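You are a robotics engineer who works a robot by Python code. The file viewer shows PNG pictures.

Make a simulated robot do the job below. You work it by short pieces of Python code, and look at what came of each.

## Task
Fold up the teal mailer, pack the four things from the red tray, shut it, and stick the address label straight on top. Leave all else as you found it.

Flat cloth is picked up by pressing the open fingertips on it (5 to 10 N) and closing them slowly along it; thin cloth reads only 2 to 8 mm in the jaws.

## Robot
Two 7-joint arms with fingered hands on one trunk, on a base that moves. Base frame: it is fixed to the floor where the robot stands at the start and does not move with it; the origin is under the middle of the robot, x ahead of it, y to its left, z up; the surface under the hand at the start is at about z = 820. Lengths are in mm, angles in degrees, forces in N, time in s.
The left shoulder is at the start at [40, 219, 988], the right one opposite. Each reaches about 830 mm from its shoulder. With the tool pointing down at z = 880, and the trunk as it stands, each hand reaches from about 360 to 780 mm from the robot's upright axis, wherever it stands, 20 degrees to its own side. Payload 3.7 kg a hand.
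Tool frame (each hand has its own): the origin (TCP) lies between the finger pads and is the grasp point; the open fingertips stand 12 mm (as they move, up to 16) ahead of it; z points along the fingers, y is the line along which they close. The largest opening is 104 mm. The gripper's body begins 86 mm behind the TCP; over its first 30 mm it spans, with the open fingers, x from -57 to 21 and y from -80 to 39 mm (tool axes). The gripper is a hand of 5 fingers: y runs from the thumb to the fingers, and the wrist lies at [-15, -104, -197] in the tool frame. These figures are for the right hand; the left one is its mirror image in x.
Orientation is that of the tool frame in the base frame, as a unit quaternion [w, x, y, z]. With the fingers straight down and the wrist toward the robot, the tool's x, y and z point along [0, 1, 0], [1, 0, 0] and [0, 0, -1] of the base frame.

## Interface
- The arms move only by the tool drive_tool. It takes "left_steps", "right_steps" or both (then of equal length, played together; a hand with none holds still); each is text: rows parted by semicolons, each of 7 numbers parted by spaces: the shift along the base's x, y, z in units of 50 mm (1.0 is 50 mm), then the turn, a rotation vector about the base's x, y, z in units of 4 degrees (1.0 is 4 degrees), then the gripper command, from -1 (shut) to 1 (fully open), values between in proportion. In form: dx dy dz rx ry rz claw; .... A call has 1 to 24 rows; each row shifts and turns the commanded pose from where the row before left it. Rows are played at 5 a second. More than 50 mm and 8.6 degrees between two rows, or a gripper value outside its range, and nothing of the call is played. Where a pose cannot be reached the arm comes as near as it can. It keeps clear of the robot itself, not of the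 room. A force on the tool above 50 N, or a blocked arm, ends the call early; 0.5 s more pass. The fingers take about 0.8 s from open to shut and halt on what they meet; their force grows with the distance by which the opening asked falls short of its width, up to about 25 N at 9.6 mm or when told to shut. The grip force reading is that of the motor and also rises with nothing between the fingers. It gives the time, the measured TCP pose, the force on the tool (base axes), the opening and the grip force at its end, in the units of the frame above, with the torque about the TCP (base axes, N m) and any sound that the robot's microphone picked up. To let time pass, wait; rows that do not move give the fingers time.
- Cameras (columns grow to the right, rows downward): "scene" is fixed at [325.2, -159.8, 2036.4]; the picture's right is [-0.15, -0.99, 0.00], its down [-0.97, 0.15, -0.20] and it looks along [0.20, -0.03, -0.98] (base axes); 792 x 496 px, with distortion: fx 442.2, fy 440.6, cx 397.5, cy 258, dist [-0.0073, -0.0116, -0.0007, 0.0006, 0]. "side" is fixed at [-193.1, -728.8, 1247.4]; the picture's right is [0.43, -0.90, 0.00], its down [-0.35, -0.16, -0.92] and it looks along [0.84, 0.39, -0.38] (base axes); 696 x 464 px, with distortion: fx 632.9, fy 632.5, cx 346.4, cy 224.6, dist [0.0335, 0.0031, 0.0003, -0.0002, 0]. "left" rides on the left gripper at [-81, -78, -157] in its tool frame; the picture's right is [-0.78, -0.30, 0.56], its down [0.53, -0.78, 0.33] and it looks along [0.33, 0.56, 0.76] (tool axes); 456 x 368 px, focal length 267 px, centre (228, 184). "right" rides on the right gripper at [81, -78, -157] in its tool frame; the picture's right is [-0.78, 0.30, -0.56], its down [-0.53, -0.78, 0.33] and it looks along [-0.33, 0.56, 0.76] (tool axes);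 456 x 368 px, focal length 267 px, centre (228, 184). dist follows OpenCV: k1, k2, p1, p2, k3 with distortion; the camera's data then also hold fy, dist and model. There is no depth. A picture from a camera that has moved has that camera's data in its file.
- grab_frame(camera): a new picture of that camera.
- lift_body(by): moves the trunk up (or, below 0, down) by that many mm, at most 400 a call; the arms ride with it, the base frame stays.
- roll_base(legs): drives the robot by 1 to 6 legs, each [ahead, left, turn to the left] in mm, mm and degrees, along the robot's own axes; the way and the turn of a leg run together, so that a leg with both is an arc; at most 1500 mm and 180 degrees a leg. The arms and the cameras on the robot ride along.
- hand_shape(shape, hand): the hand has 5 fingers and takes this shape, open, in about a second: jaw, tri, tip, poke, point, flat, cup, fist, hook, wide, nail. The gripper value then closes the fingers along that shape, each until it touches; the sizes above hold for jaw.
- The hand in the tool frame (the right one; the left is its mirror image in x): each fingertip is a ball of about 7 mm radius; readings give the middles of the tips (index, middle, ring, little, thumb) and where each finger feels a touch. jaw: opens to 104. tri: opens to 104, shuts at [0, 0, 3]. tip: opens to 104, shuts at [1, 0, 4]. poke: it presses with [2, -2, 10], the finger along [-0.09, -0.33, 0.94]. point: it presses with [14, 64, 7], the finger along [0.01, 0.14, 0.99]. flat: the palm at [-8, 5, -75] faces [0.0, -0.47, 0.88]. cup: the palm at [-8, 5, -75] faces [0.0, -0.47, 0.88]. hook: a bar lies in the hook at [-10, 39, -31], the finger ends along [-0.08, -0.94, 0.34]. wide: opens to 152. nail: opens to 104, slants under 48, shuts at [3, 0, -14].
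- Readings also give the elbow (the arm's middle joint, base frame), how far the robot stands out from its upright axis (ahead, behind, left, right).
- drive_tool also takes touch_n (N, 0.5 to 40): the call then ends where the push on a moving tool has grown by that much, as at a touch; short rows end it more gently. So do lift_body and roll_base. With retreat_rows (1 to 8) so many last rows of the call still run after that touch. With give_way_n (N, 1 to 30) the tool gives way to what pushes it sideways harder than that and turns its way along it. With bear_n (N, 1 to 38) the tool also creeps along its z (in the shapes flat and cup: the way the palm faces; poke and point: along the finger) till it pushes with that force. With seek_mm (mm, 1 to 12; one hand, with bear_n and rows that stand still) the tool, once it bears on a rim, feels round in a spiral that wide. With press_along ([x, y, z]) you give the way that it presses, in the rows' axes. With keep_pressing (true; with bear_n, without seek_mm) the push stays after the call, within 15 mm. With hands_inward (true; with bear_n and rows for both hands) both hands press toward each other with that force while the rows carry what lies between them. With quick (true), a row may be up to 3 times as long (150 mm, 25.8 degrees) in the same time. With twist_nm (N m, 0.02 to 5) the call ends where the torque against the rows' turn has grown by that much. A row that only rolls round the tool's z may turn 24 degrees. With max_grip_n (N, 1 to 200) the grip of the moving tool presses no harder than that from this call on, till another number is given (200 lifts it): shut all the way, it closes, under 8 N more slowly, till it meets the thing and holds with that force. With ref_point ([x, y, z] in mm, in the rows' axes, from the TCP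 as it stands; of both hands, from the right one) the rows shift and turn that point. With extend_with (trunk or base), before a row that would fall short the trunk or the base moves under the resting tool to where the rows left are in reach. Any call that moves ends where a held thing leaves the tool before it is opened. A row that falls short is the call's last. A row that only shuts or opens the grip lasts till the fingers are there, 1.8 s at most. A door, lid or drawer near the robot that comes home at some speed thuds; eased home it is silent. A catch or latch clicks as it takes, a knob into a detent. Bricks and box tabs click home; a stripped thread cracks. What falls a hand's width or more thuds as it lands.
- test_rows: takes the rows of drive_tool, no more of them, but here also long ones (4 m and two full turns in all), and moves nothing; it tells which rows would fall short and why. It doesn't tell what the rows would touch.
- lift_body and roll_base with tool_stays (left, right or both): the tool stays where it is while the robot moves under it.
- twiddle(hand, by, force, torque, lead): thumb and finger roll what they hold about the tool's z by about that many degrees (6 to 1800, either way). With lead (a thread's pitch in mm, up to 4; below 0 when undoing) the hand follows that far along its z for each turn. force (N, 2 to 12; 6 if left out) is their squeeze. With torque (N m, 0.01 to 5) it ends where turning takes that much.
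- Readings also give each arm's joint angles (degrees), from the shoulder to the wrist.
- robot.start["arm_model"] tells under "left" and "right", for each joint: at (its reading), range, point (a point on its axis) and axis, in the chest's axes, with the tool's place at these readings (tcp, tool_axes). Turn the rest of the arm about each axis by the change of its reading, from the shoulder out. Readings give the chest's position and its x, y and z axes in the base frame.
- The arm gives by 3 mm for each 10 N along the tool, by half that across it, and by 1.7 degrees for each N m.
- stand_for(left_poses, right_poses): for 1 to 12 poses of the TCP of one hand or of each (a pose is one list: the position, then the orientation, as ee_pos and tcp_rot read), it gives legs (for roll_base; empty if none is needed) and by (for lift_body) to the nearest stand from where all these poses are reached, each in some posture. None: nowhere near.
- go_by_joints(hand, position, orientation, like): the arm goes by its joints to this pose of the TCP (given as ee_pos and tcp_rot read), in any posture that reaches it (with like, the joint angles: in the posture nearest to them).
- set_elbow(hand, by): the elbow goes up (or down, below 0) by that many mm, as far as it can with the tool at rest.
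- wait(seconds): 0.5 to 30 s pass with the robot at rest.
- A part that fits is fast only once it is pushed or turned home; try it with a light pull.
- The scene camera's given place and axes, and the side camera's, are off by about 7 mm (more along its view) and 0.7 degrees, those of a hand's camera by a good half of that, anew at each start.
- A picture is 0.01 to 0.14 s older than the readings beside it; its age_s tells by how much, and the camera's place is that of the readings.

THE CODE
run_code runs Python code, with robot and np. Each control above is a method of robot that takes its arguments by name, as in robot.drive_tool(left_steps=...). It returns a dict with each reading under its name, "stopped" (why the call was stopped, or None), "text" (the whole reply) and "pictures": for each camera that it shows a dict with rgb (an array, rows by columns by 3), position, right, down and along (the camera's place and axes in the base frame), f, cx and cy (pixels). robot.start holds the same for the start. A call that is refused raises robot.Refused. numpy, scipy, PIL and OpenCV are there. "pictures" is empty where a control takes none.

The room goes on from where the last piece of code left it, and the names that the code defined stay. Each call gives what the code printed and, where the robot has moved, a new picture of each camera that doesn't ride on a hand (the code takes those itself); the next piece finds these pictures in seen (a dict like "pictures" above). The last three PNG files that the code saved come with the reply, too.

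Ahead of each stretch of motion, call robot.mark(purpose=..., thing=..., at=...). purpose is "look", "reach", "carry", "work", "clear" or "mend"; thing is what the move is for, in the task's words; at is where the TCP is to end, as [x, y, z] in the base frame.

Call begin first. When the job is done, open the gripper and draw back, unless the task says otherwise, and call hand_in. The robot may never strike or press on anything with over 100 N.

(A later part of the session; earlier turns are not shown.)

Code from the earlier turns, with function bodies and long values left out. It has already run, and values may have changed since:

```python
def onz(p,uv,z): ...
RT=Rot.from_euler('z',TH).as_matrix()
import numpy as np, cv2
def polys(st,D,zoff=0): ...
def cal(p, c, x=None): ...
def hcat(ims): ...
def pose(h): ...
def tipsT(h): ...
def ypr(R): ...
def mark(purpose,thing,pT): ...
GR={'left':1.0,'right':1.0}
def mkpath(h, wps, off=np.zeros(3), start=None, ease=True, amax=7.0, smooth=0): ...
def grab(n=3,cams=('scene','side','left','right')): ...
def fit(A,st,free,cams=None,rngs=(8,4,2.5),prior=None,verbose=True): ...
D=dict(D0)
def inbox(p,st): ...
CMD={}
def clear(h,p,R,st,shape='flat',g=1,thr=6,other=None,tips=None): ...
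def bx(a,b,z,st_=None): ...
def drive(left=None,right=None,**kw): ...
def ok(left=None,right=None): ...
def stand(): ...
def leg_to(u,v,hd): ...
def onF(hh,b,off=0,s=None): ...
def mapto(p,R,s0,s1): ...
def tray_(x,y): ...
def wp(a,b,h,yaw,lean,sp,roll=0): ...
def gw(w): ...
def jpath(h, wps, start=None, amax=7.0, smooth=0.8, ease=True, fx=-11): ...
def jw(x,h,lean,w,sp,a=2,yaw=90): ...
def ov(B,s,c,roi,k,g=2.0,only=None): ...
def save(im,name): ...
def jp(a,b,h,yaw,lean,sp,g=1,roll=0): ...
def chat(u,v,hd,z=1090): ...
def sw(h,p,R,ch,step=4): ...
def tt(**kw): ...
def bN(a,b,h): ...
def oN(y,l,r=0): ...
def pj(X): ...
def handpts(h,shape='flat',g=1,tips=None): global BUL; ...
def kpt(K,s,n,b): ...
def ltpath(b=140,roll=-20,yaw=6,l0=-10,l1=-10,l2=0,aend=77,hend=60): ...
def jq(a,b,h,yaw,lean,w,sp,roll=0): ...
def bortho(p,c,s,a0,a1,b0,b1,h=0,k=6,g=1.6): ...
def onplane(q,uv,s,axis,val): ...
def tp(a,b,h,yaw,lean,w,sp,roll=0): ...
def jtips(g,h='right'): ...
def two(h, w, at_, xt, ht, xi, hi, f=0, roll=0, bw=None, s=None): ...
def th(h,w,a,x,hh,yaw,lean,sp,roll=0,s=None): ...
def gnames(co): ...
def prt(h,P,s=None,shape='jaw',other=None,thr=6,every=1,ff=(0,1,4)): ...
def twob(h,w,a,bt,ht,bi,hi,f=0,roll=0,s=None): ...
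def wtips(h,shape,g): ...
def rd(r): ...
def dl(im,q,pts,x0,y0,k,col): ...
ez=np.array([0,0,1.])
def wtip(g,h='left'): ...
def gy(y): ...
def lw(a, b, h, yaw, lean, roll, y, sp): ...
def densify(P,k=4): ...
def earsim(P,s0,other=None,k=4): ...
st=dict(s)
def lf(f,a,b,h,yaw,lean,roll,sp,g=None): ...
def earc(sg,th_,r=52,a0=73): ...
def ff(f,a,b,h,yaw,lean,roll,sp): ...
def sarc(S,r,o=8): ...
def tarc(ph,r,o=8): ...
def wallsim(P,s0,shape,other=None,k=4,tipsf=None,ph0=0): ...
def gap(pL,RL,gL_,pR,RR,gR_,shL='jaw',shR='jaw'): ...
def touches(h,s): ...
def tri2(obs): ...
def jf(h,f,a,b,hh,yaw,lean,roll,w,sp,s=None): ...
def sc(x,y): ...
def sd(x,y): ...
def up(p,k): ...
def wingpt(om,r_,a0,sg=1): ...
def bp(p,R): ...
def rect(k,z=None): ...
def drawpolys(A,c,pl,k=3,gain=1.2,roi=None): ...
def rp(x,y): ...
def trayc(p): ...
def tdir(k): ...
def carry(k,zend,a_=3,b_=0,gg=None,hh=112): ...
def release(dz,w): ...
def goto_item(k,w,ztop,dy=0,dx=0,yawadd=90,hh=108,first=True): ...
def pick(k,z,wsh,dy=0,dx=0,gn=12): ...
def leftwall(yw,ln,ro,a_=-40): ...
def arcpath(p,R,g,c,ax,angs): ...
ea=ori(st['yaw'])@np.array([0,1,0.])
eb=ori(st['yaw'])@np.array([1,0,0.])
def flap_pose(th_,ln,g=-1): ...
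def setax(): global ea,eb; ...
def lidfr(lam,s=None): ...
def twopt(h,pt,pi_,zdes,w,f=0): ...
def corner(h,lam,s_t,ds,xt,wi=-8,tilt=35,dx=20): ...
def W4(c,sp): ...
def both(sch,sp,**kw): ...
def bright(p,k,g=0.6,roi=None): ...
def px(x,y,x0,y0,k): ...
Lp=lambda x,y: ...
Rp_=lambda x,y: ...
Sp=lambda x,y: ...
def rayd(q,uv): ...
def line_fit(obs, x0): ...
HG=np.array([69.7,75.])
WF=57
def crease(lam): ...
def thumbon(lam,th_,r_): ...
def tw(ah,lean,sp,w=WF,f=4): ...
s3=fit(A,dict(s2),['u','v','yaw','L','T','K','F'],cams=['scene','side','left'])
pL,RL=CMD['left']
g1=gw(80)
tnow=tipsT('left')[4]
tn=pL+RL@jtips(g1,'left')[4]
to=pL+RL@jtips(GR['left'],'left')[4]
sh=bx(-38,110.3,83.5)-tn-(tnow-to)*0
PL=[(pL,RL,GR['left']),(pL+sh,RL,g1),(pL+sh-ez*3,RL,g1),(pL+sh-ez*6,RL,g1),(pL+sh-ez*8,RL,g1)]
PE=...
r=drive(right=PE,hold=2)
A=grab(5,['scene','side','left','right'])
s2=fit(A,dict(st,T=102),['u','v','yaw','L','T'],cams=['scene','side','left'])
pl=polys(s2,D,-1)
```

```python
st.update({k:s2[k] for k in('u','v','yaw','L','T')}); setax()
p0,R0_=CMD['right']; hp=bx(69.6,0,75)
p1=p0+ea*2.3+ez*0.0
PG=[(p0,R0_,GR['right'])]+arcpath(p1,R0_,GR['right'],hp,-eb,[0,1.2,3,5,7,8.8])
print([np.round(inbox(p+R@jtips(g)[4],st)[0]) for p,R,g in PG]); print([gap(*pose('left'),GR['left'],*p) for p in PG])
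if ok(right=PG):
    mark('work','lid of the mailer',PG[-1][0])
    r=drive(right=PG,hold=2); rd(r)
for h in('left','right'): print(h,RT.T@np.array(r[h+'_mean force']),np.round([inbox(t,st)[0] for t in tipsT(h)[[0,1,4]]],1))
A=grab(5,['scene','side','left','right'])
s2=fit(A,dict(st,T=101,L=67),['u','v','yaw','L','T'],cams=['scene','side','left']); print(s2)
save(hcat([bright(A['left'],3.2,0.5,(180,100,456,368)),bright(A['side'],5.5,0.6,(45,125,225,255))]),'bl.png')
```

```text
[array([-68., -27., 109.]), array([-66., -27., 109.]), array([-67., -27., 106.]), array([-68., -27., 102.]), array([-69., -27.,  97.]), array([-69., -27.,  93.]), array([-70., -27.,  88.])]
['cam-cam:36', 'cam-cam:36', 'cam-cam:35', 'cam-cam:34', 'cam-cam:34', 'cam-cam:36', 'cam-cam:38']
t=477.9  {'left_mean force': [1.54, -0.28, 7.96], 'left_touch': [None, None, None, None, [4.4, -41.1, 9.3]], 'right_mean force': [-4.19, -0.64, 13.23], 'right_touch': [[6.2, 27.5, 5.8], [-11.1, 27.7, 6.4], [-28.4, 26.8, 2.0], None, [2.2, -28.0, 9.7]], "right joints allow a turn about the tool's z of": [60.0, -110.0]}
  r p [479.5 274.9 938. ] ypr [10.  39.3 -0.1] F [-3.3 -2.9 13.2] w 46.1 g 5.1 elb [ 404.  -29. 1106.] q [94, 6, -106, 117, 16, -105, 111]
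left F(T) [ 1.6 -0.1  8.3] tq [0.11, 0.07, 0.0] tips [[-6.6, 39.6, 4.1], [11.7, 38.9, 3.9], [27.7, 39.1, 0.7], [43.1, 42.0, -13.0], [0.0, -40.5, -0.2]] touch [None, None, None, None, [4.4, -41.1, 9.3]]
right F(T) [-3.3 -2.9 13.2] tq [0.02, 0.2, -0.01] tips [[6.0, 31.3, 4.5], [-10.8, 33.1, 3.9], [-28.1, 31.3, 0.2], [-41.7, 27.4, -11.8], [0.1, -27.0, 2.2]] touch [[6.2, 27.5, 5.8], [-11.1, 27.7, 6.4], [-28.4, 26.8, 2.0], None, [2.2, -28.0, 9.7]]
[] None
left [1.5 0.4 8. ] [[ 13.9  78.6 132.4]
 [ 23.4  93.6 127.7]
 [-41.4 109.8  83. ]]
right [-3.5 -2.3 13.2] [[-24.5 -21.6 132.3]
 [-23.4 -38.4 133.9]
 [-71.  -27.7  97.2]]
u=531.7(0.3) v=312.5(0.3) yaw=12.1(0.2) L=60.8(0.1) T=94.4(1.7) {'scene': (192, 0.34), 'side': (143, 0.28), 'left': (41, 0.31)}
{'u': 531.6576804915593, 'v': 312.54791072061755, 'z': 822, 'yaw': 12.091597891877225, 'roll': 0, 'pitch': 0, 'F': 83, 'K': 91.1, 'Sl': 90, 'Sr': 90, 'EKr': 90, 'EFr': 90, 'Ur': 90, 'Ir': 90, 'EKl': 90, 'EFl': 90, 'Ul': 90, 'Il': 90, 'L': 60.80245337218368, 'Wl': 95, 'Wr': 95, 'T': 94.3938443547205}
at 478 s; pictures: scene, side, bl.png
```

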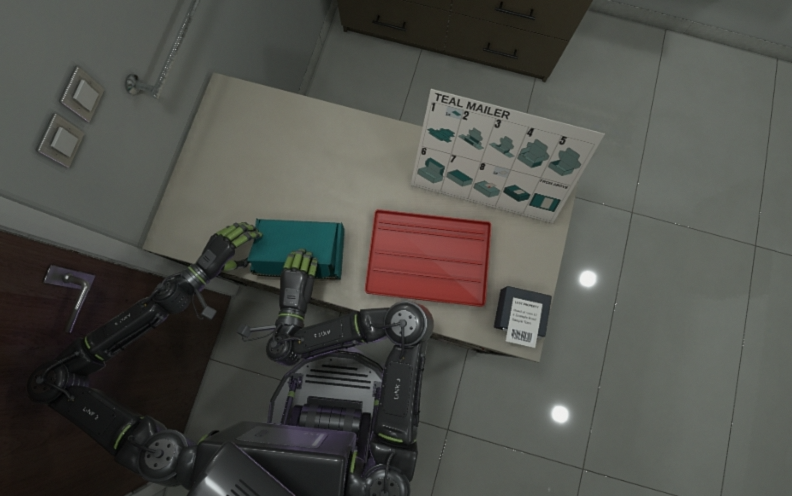

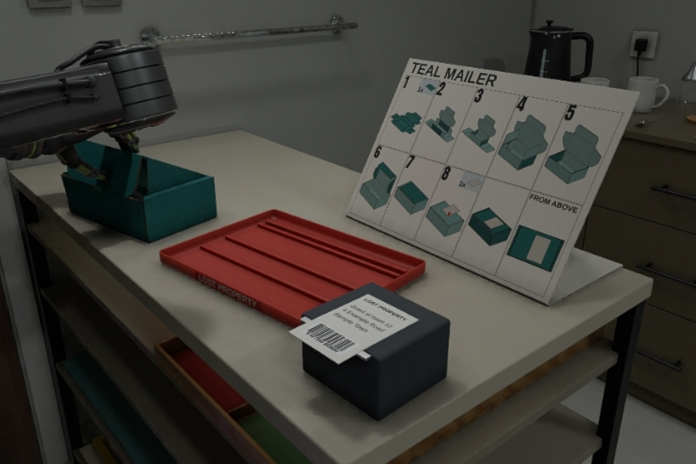

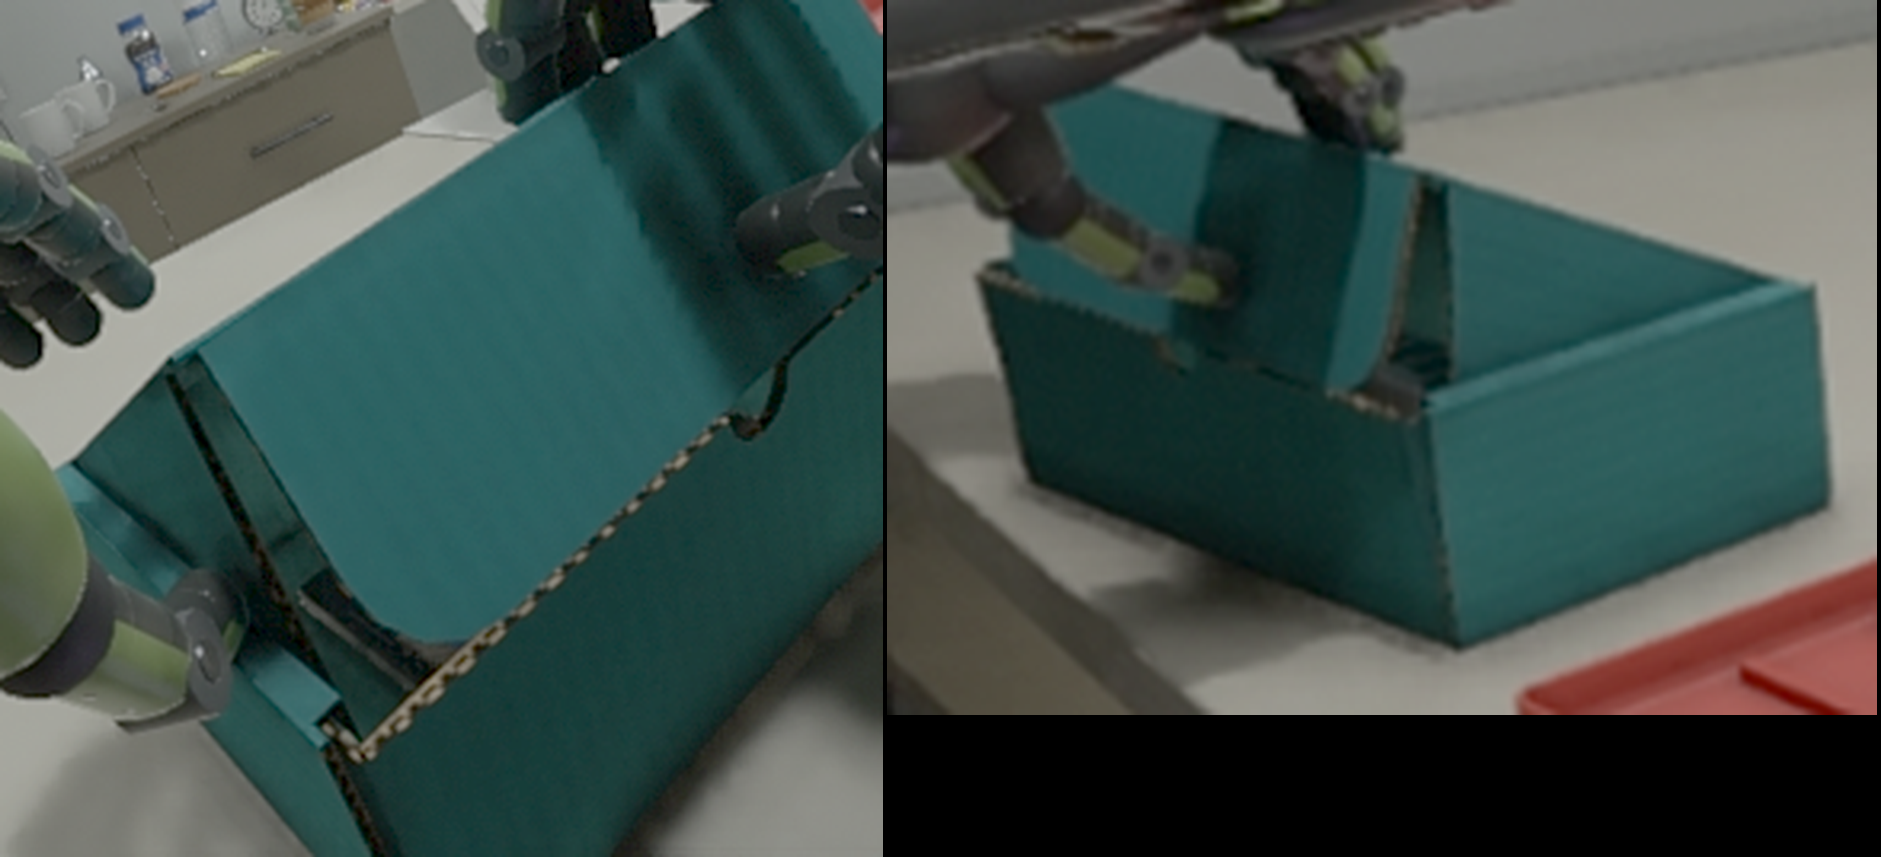

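```python
st.update({k:s2[k] for k in('u','v','yaw','L','T')}); setax()
p0,R0_=CMD['right']; g=GR['right']; pf=p0+R0_@jtips(g)[1]
PG=[(p0,R0_,g)]
for t_,dz in[(0.5,1.5),(2,2.5),(4,2.5),(6,2.5),(7.5,2.5)]:
    q_=arcpath(p0,R0_,g,pf,-eb,[t_])[0]; PG.append((q_[0]+ez*dz,q_[1],g))
print([np.round(inbox(p+R@jtips(g)[4],st)[0]) for p,R,g in PG],np.round(ypr(PG[-1][1]))); print([gap(*pose('left'),GR['left'],*p) for p in PG])
if ok(right=PG):
    mark('mend','tuck flap of the mailer',PG[-1][0])
    r=drive(right=PG,hold=2); rd(r)
for h in('left','right'): print(h,RT.T@np.array(r[h+'_mean force']),np.round([inbox(t,st)[0] for t in tipsT(h)[[0,1,4]]],1))
A=grab(5,['scene','side','left','right'])
s2=fit(A,dict(st,T=101,L=64),['u','v','yaw','L','T'],cams=['scene','side','left']); print(s2)
save(hcat([bright(A['left'],3.2,0.5,(180,100,456,368)),bright(A['side'],5.5,0.6,(45,125,225,255))]),'bl.png')
```

```text
[array([-77., -25.,  88.]), array([-77., -25.,  89.]), array([-76., -25.,  89.]), array([-74., -25.,  88.]), array([-73., -25.,  86.]), array([-72., -25.,  85.])] [ 9. 47.  1.]
['cam-cam:38', 'cam-cam:38', 'cam-cam:39', 'cam-cam:41', 'cam-cam:44', 'cam-cam:46']
t=479.8  {'left_mean force': [1.33, -0.08, 9.66], 'left_touch': [None, None, None, None, [2.8, -41.4, 8.9]], 'right_mean force': [-3.01, 0.26, 3.0], 'right_touch': [[5.7, 23.6, 6.5], [-10.2, 24.3, 6.1], None, None, [0.3, -24.7, 7.9]], "right joints allow a turn about the tool's z of": [10.0, -120.0]}
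  r p [482.  275.8 932.9] ypr [ 9.8 46.5  0.2] F [-3.5 -1.   3.4] w 42.7 g 3.0 elb [ 404.  -14. 1103.] q [94, 4, -112, 117, 9, -109, 116]
left F(T) [1.2 1.2 8.7] tq [0.16, 0.15, -0.02] tips [[-6.6, 39.6, 4.1], [11.7, 38.9, 3.9], [27.7, 39.1, 0.7], [43.1, 42.0, -13.0], [0.0, -40.5, -0.2]] touch [None, None, None, None, [2.8, -41.4, 8.9]]
right F(T) [-3.5 -1.   3.4] tq [-0.01, 0.0, -0.03] tips [[6.2, 29.1, 4.1], [-10.8, 30.1, 4.1], [-26.4, 29.3, 0.1], [-41.7, 27.4, -11.8], [-0.1, -26.9, 2.8]] touch [[5.7, 23.6, 6.5], [-10.2, 24.3, 6.1], None, None, [0.3, -24.7, 7.9]]
[] None
left [1.2 0.5 9.7] [[ 11.4  78.4 134. ]
 [ 21.4  93.  129.4]
 [-42.8 111.9  84.9]]
right [-2.8 -1.   3. ] [[-33.  -20.2 129.2]
 [-33.  -37.3 129.9]
 [-72.7 -25.   89.5]]
u=532.6(0.3) v=313.0(0.3) yaw=11.9(0.2) L=63.2(0.1) T=91.4(4.0) {'scene': (178, 0.42), 'side': (163, 0.24), 'left': (134, 0.49)}
{'u': 532.5796957969656, 'v': 312.95395247158666, 'z': 822, 'yaw': 11.855853929451019, 'roll': 0, 'pitch': 0, 'F': 83, 'K': 91.1, 'Sl': 90, 'Sr': 90, 'EKr': 90, 'EFr': 90, 'Ur': 90, 'Ir': 90, 'EKl': 90, 'EFl': 90, 'Ul': 90, 'Il': 90, 'L': 63.24210062685501, 'Wl': 95, 'Wr': 95, 'T': 91.36238624841124}
at 480 s; pictures: scene, side, bl.png
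```

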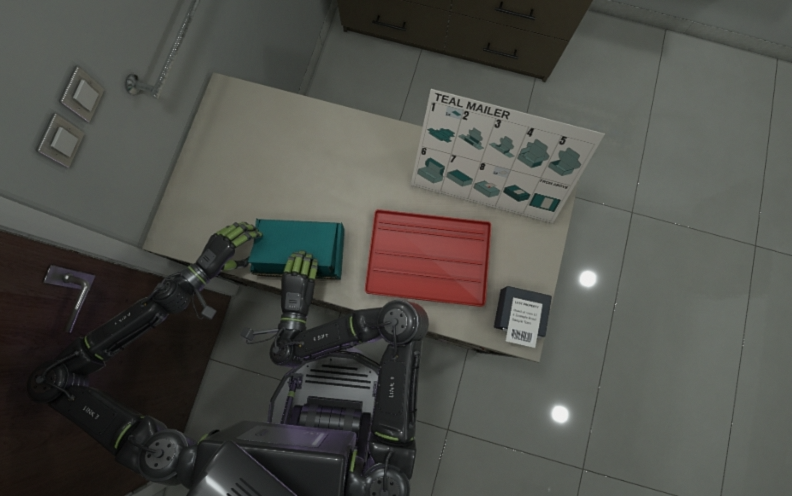

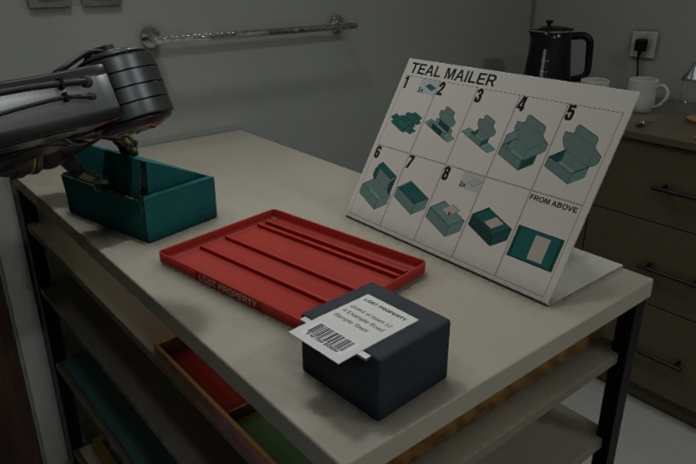

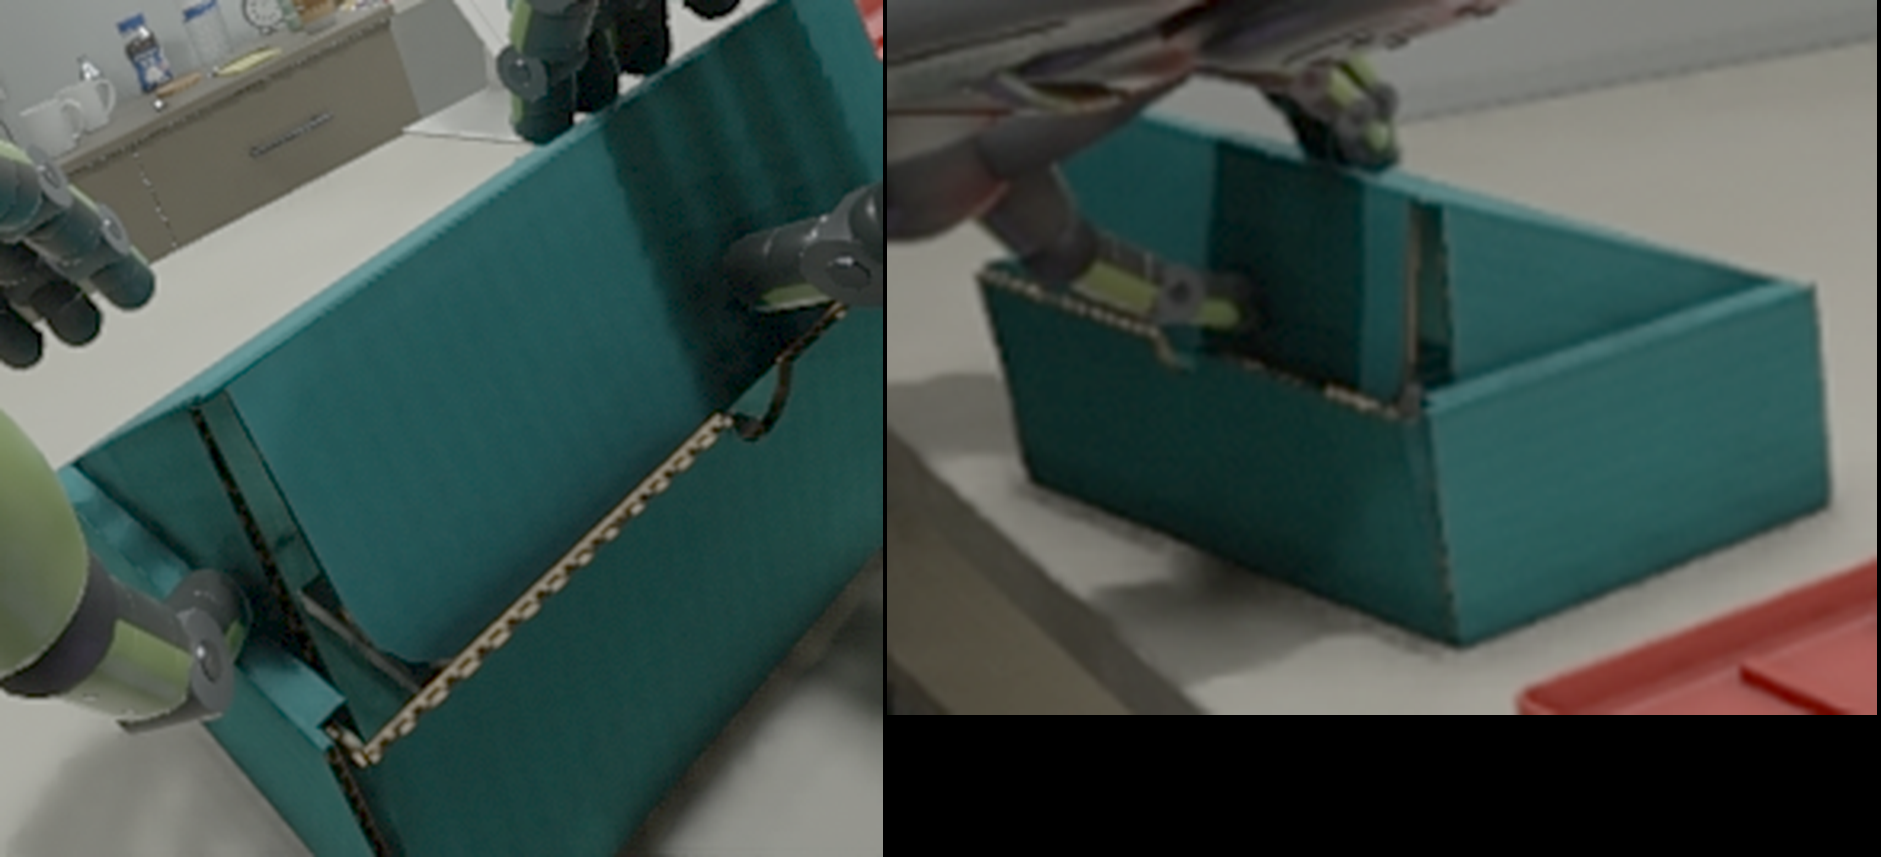

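```python
st.update(u=532.4,v=312.8,yaw=11.9,L=63.5,T=100); setax()
def fon(lam,s_=117,w_=6.0): a=np.radians(lam); return HG+s_*np.array([-np.sin(a),np.cos(a)])+w_*np.array([np.cos(a),np.sin(a)])
p0,R0_=CMD['right']; pf=inbox(p0+R0_@jtips(GR['right'])[1],st)[0]; print(pf,fon(64.5))
BF=pf[1]
wps=[jf('right',1,fon(l)[0],BF+db,fon(l)[1],-1,ln,0,WF,sp) for l,ln,db,sp in[(68,38,0,4),(71,26,0,4),(76,17,0,6),(84,14,0,6),(90,14,0,4)]]
PH=mkpath('right',wps,start=CMD['right'],smooth=0.5,amax=6)
pL,RL=CMD['left']
PL=mkpath('left',[(pL+ez*18+eb*3,RL,7),tp(-20,135,165,-15,30,70,16,-18)],start=CMD['left'],smooth=0.6)
PL=[PL[0]]*3+PL
for i,(p,R,g) in enumerate(PH):
    a_=PL[min(i,len(PL)-1)]; print(np.round(inbox(p+R@jtips(g)[1],st)[0]),np.round(inbox(p+R@jtips(g)[4],st)[0]),gap(*a_,p,R,g),{k:v for k,v in clear('right',p,R,st,'jaw',g,8).items() if k in('F',)})
if ok(left=PL,right=PH):
    mark('work','lid of the mailer',PH[-1][0])
    r=drive(left=PL,right=PH,hold=2); rd(r)
    print(RT.T@np.array(r['right_mean force']),np.round([inbox(t,st)[0] for t in tipsT('right')[[0,1,4]]],1))
A=grab(5,['scene','side','left','right'])
save(hcat([bright(A['left'],2.2,0.6),bright(A['side'],5.5,0.6,(45,125,225,255))]),'bl.png')
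```

```text
[-33.2 -37.9 125.6] [-33.3 130.8]
[-33. -38. 126.] [-73. -25.  85.] cam-cam:45 {'F': 'thumb0:5'}
[-34. -38. 125.] [-76. -25.  87.] cam-cam:44 {'F': 'thumb0:5'}
[-36. -38. 124.] [-81. -26.  90.] cam-cam:43 {'F': 'thumb0:7'}
[-37. -38. 122.] [-86. -26.  92.] cam-cam:43 {}
[-39. -38. 119.] [-90. -26.  94.] cam-cam:43 {}
[-41. -38. 114.] [-94. -26.  94.] cam-cam:45 {}
[-43. -38. 108.] [-97. -26.  93.] cam-cam:45 {}
[-44. -38. 102.] [-99. -26.  88.] cam-cam:42 {}
[-46. -38.  95.] [-101.  -26.   83.] cam-cam:40 {}
[-46. -38.  91.] [-102.  -26.   78.] cam-cam:43 {}
[-47. -38.  87.] [-102.  -26.   74.] cam-cam:51 {}
[-47. -38.  83.] [-103.  -26.   71.] cam-cam:58 {}
[-47. -38.  81.] [-103.  -26.   69.] cam-cam:59 {}
t=481.1 STOP: stopped in row 5 (right hand): the held thing left the tool; the commanded pose is now the measured one {'left_touch': [None, None, None, None, [1.6, -46.0, 8.7]], "left joints allow a turn about the tool's z of": [310.0, -140.0], "right joints allow a turn about the tool's z of": [60.0, -100.0], 'stopped in row 5 (right hand)': 'the held thing left the tool; the commanded pose is now the measured one'}
  l p [496.7 404.9 934.4] ypr [-12.7  39.2 -18.1] F [0.3 0.6 5.4] w 67.7 g 0.1 elb [  76.  680. 1047.] q [72, 72, -83, 118, 23, -10, 72]
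  r p [477.1 274.4 935.1] ypr [11.2 34.4 -0.5] F [-0.1 -0.3  0.6] w 41.0 g 0.0 elb [ 406.  -37. 1118.] q [97, 8, -104, 118, 23, -102, 110]
left F(T) [0.3 0.6 5.4] tq [0.1, 0.09, -0.03] tips [[-6.6, 39.6, 4.1], [11.7, 38.9, 3.9], [27.7, 39.1, 0.7], [43.1, 42.0, -13.0], [-0.6, -44.6, 0.4]] touch [None, None, None, None, [1.6, -46.0, 8.7]]
right F(T) [-0.1 -0.3  0.6] tq [0.01, 0.02, 0.0] tips [[6.1, 27.0, 4.3], [-10.8, 27.2, 4.8], [-26.4, 29.3, 0.1], [-41.0, 31.1, -12.5], [0.0, -29.5, 2.9]] touch None
[] stopped in row 5 (right hand): the held thing left the tool; the commanded pose is now the measured one
Traceback (most recent call last):
  File "code237", line 16, in <module>
    print(RT.T@np.array(r['right_mean force']),np.round([inbox(t,st)[0] for t in tipsT('right')[[0,1,4]]],1))
                        ~^^^^^^^^^^^^^^^^^^^^
KeyError: 'right_mean force'
at 481 s; pictures: scene, side
```

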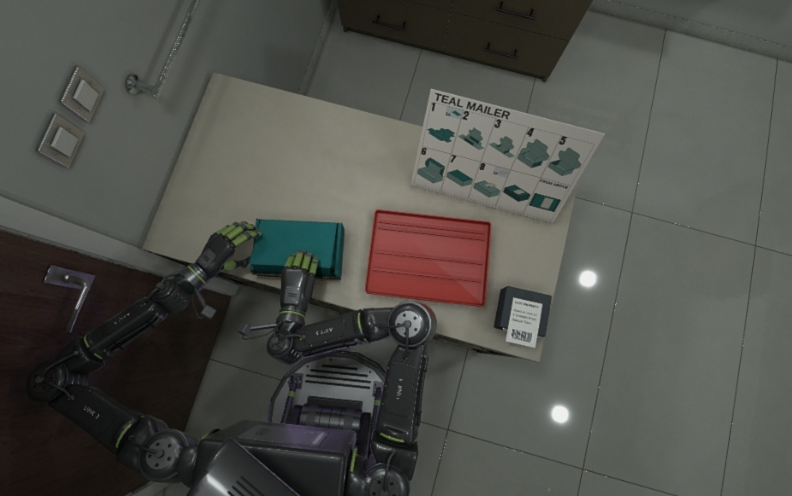

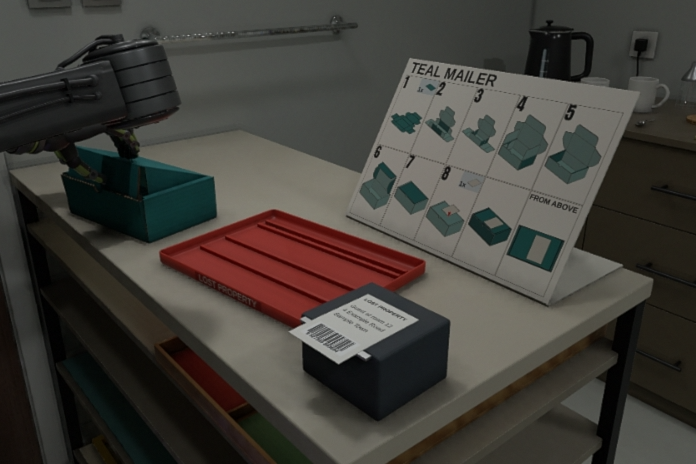

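```python
CMD['right']=pose('right'); CMD['left']=pose('left')
wps=[jf('right',1,fon(l)[0],BF+db,fon(l)[1],-1,ln,0,WF,sp) for l,ln,db,sp in[(71,26,0,4),(76,17,0,6),(84,14,0,6),(90,14,0,4)]]
PH=mkpath('right',wps,start=CMD['right'],smooth=0.5,amax=6)
pL,RL=CMD['left']
PL=mkpath('left',[(pL+ez*16+eb*3,RL,8),tp(-20,135,165,-15,30,70,16,-18)],start=CMD['left'],smooth=0.6)
if ok(left=PL,right=PH):
    r=drive(left=PL,right=PH,hold=2); rd(r)
    print(RT.T@np.array(r.get('right_mean force',[0,0,0])),np.round([inbox(t,st)[0] for t in tipsT('right')[[0,1,4]]],1))
A=grab(5,['scene','side','left','right'])
save(hcat([bright(A['left'],2.2,0.6),bright(A['side'],5.5,0.6,(45,125,225,255))]),'bl.png')
```

```text
t=484.0  {'left_mean force': [-0.06, -0.17, 0.21], 'right_mean force': [0.3, -0.15, 2.44], 'right_touch': [None, [-8.3, 26.5, 12.4], None, None, None], "left joints allow a turn about the tool's z of": [0.0, -130.0], "right joints allow a turn about the tool's z of": [80.0, -240.0]}
  l p [485.6 442.5 982.6] ypr [ -3.3  30.  -18.2] F [0.3 0.  0.5] w 54.5 g 0.1 elb [  59.  683. 1094.] q [96, 76, -96, 122, 52, -26, 59]
  r p [464.  271.3 899.6] ypr [10.9 14.3 -0.2] F [-0.3  0.4  2. ] w 41.1 g 0.1 elb [ 407.  -52. 1100.] q [93, 11, -96, 113, 40, -94, 102]
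left F(T) [0.3 0.  0.5] tq [0.01, 0.0, -0.02] tips [[-5.9, 33.6, 3.8], [10.9, 33.5, 4.0], [27.2, 34.8, 1.3], [42.4, 37.5, -12.1], [0.7, -35.3, 2.2]] touch None
right F(T) [-0.3  0.4  2. ] tq [-0.02, -0.02, -0.03] tips [[5.9, 28.1, 3.9], [-10.8, 27.2, 4.8], [-26.4, 29.3, 0.1], [-41.0, 31.1, -12.5], [0.0, -29.5, 2.9]] touch [None, [-8.3, 26.5, 12.4], None, None, None]
[] None
[ 0.3 -0.   2.4] [[ -47.2  -21.1   80.8]
 [ -48.2  -37.8   79.7]
 [-103.4  -26.1   67.5]]
at 484 s; pictures: scene, side, bl.png
```

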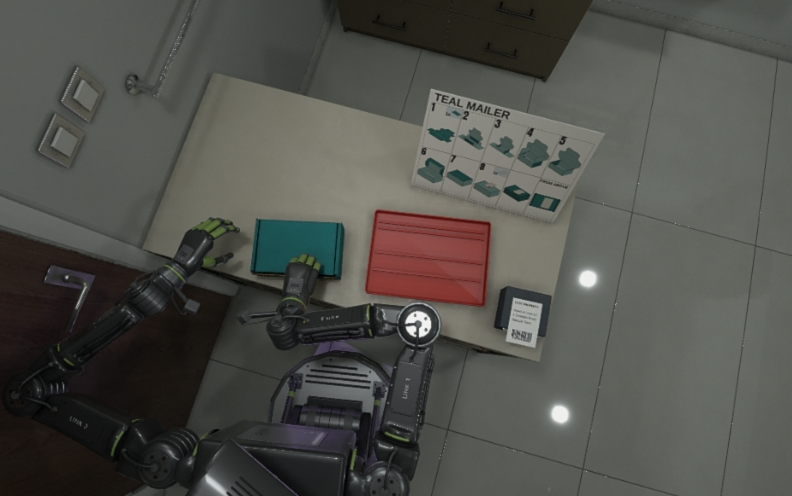

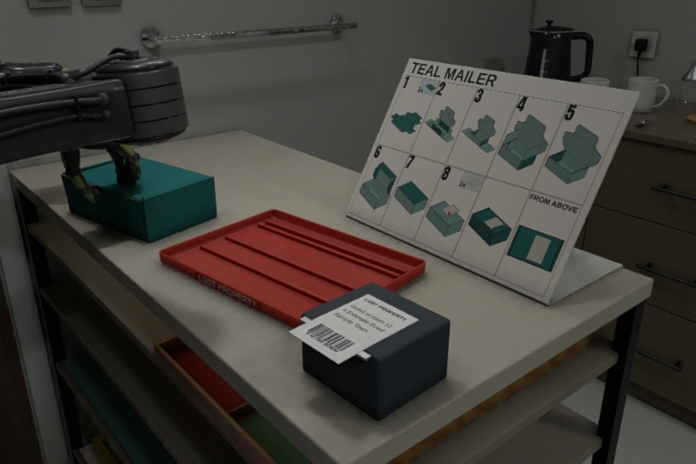

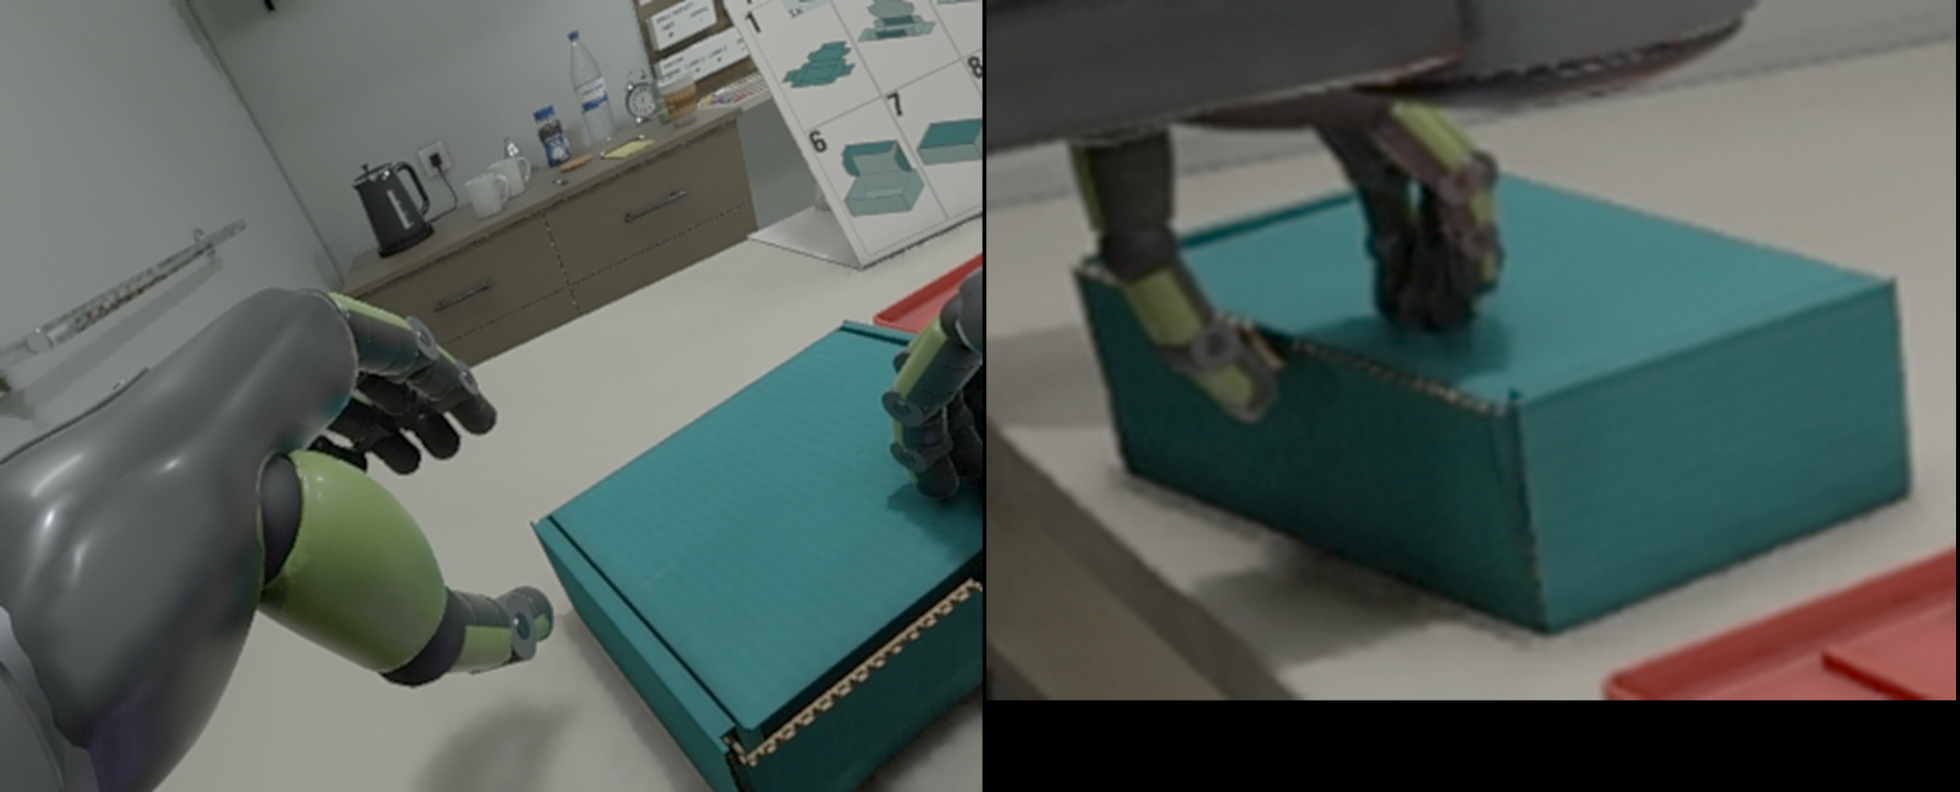

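```python
B=grab(12,['scene','side'])
save(bright(B['side'],9,0.75,(275,265,465,425)),'l1.png'); save(bright(B['scene'],16,0.9,(488,276,562,360)),'l2.png')
```

```text
at 484 s; pictures: l1.png, l2.png
```

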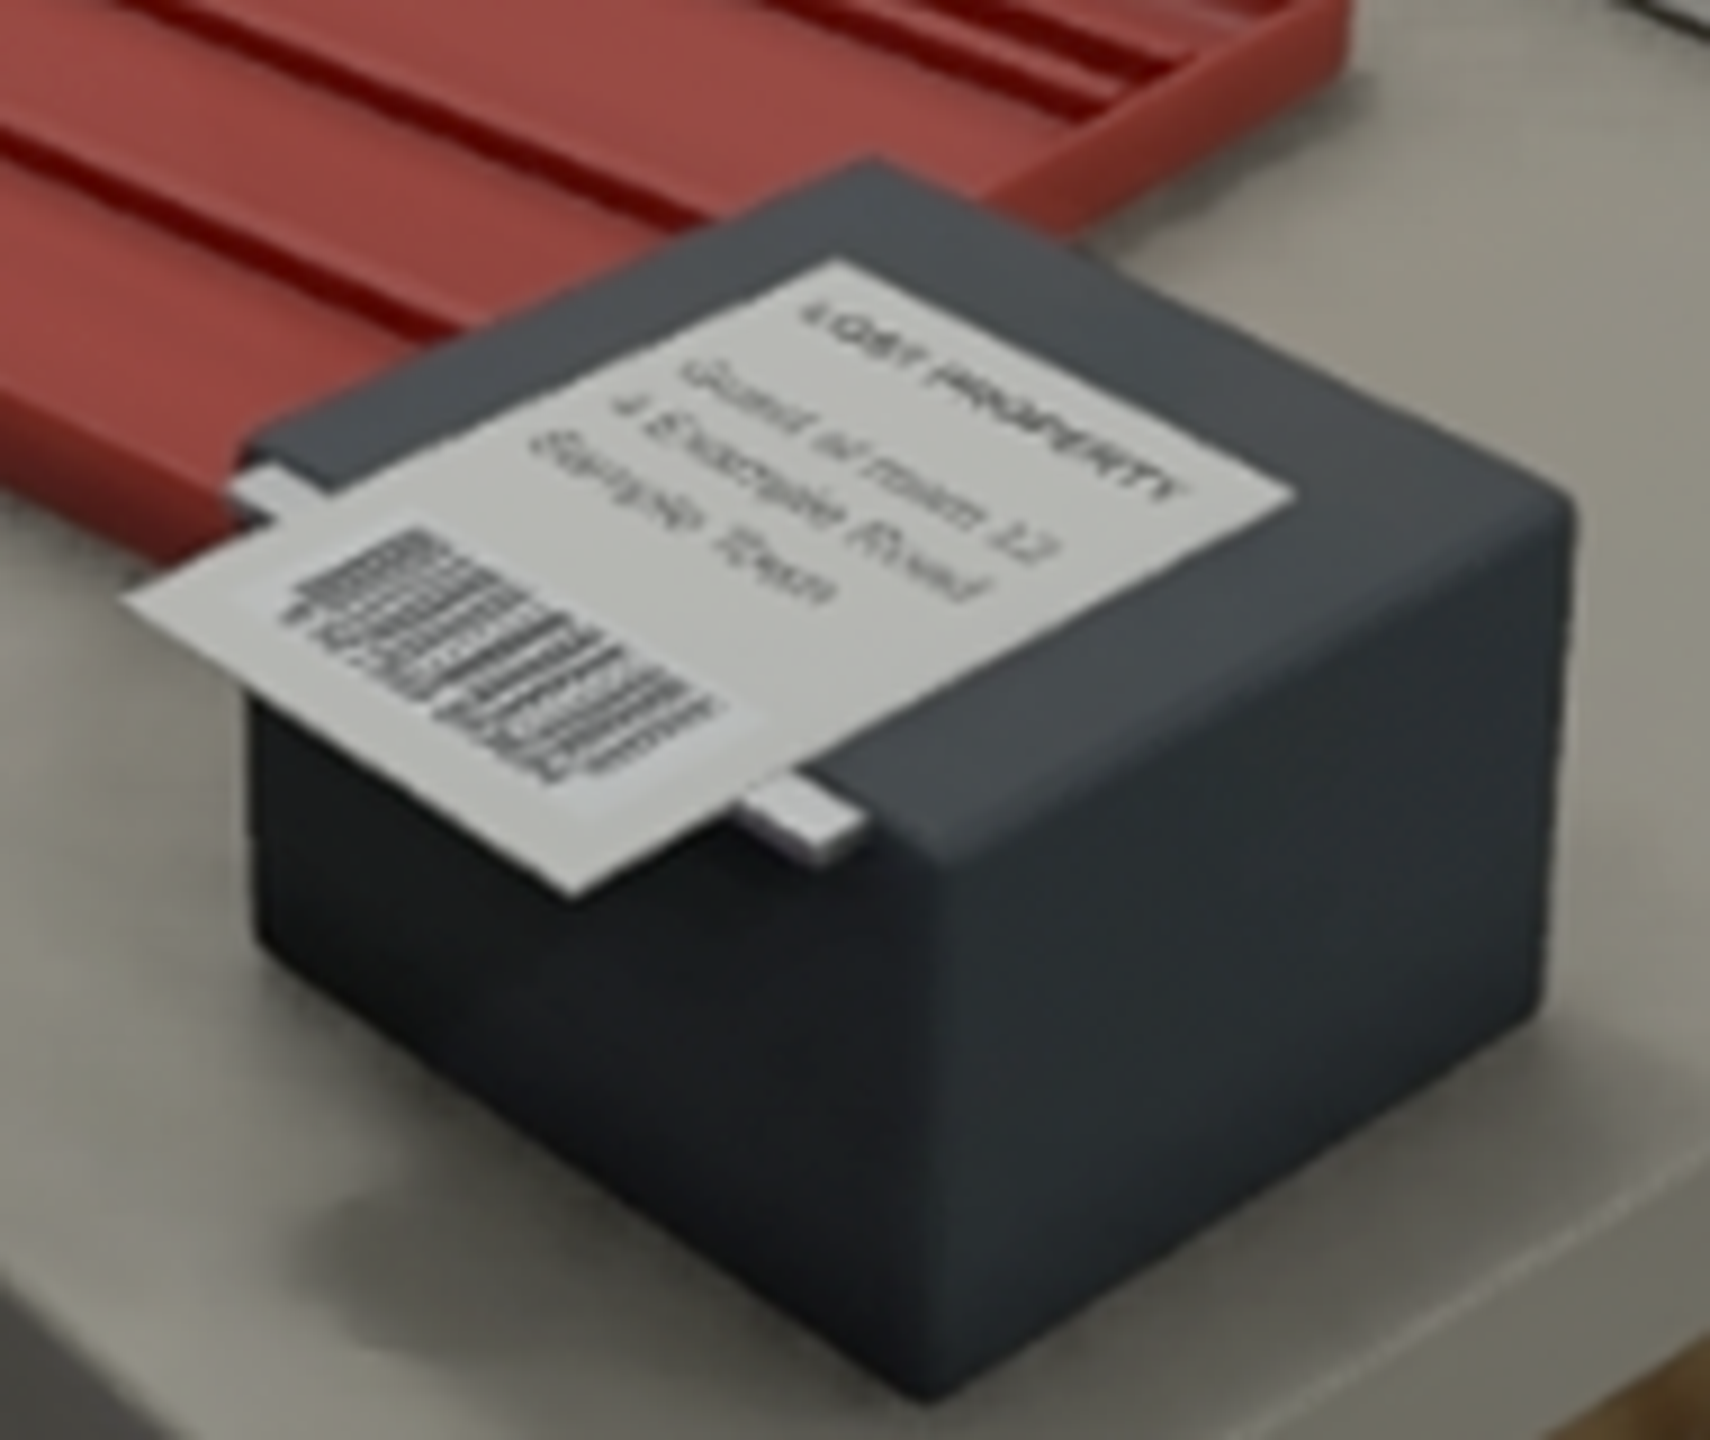

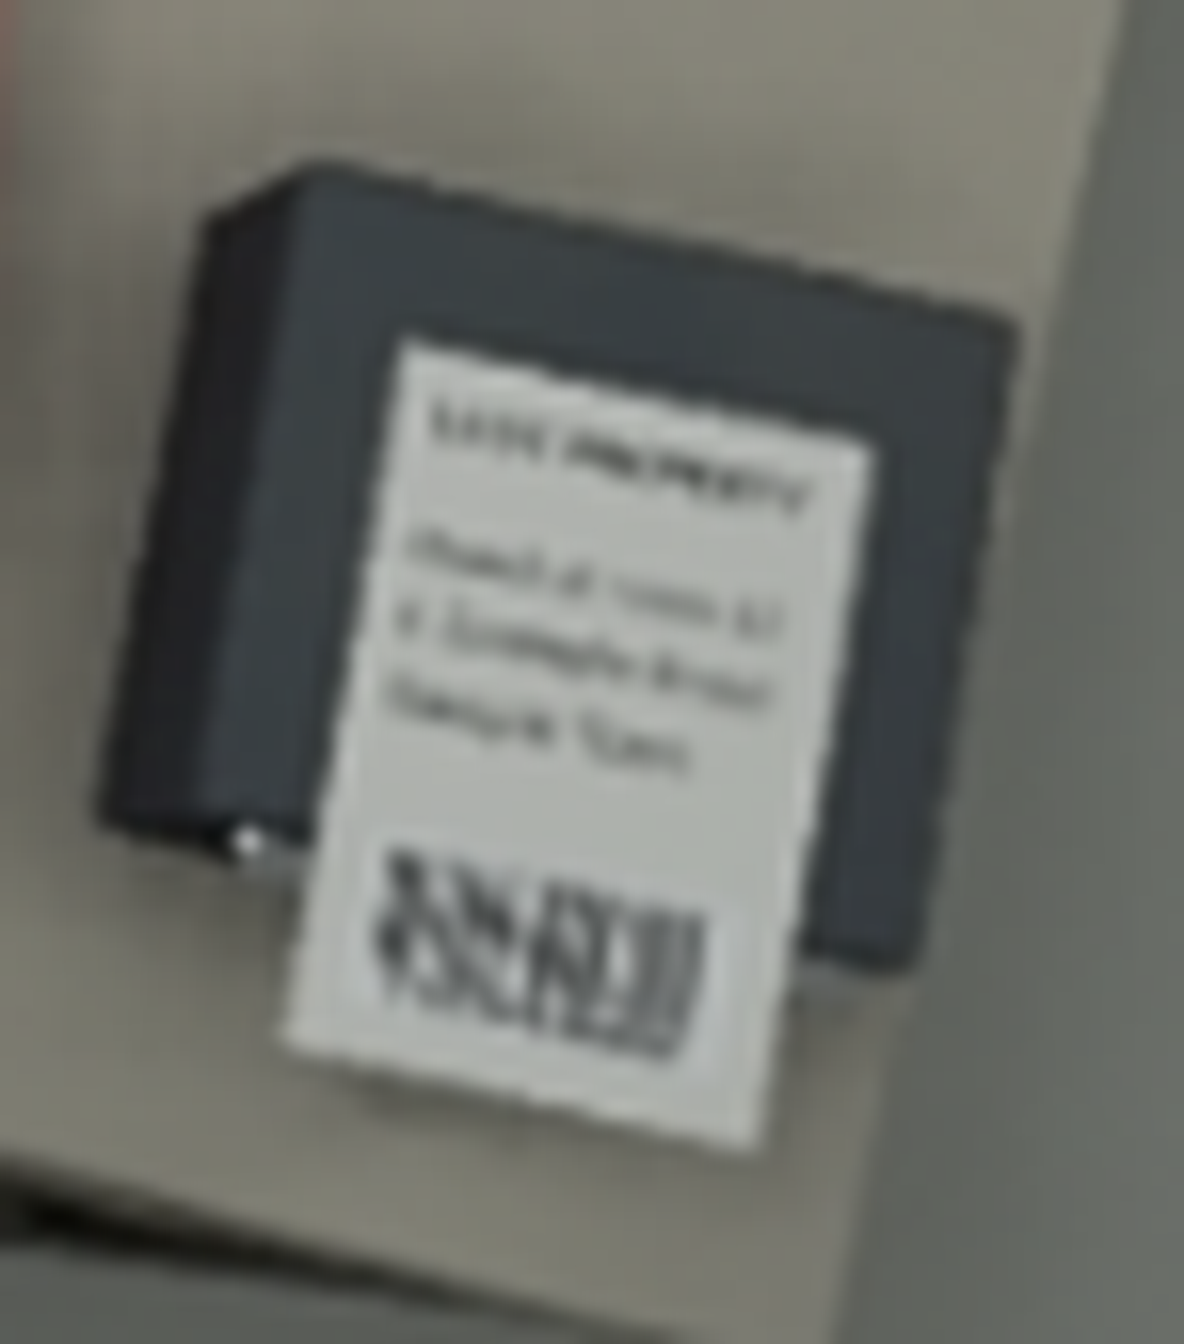

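```python
qs=cal(B['scene'],'scene'); qd=cal(B['side'],'side')
S_=lambda x,y:px(x,y,488,276,16); D_=lambda x,y:px(x,y,275,265,9)
LC=[]
for a_,b_ in [((402,338),(836,255)),((878,448),(1303,493)),((760,1156),(573,901)),((278,1044),(118,600))]:
    t_=tri2([(qs,S_(*a_)),(qd,D_(*b_))]); LC.append(t_[0]); print(t_)
LC=np.array(LC); print(np.linalg.norm(LC-np.roll(LC,1,0),axis=1),LC.mean(0),np.degrees(np.arctan2(*(LC[0]+LC[1]-LC[2]-LC[3])[[1,0]])))
zl=LC[:,2].mean()
for p_ in [(228,492),(275,463),(820,848),(866,820),(945,835),(250,440),(1570,500),(872,152)]: print(p_,onz(qd,D_(*p_),zl-1))
print('base',onz(qd,D_(928,1408),820),onz(qd,D_(255,945),820))
save(bright(B['side'],9,0.8,(415,195,580,280)),'l1.png')
```

```text
(array([ 552.2, -270.6,  895.5]), [0.1, 0.1])
(array([ 555.2, -348.7,  895.7]), [0.1, 0.1])
(array([ 440.1, -354.8,  894.3]), [0.2, 0.2])
(array([ 437. , -276.9,  894.6]), [0.3, 0.3])
[115.3  78.2 115.3  77.9] [ 496.1 -312.8  895. ] 3.0843824264125193
(228, 492) [[ 461.3 -265.3  894. ]]
(275, 463) [[ 469.4 -263.6  894. ]]
(820, 848) [[ 466.4 -363.9  894. ]]
(866, 820) [[ 473.6 -363.3  894. ]]
(945, 835) [[ 478.1 -370.7  894. ]]
(250, 440) [[ 470.3 -257.4  894. ]]
(1570, 500) [[ 579.8 -368.   894. ]]
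(872, 152) [[ 576.  -250.8  894. ]]
base [[ 476.9 -371.1  820. ]] [[ 471.  -253.9  820. ]]
at 484 s; pictures: l1.png
```

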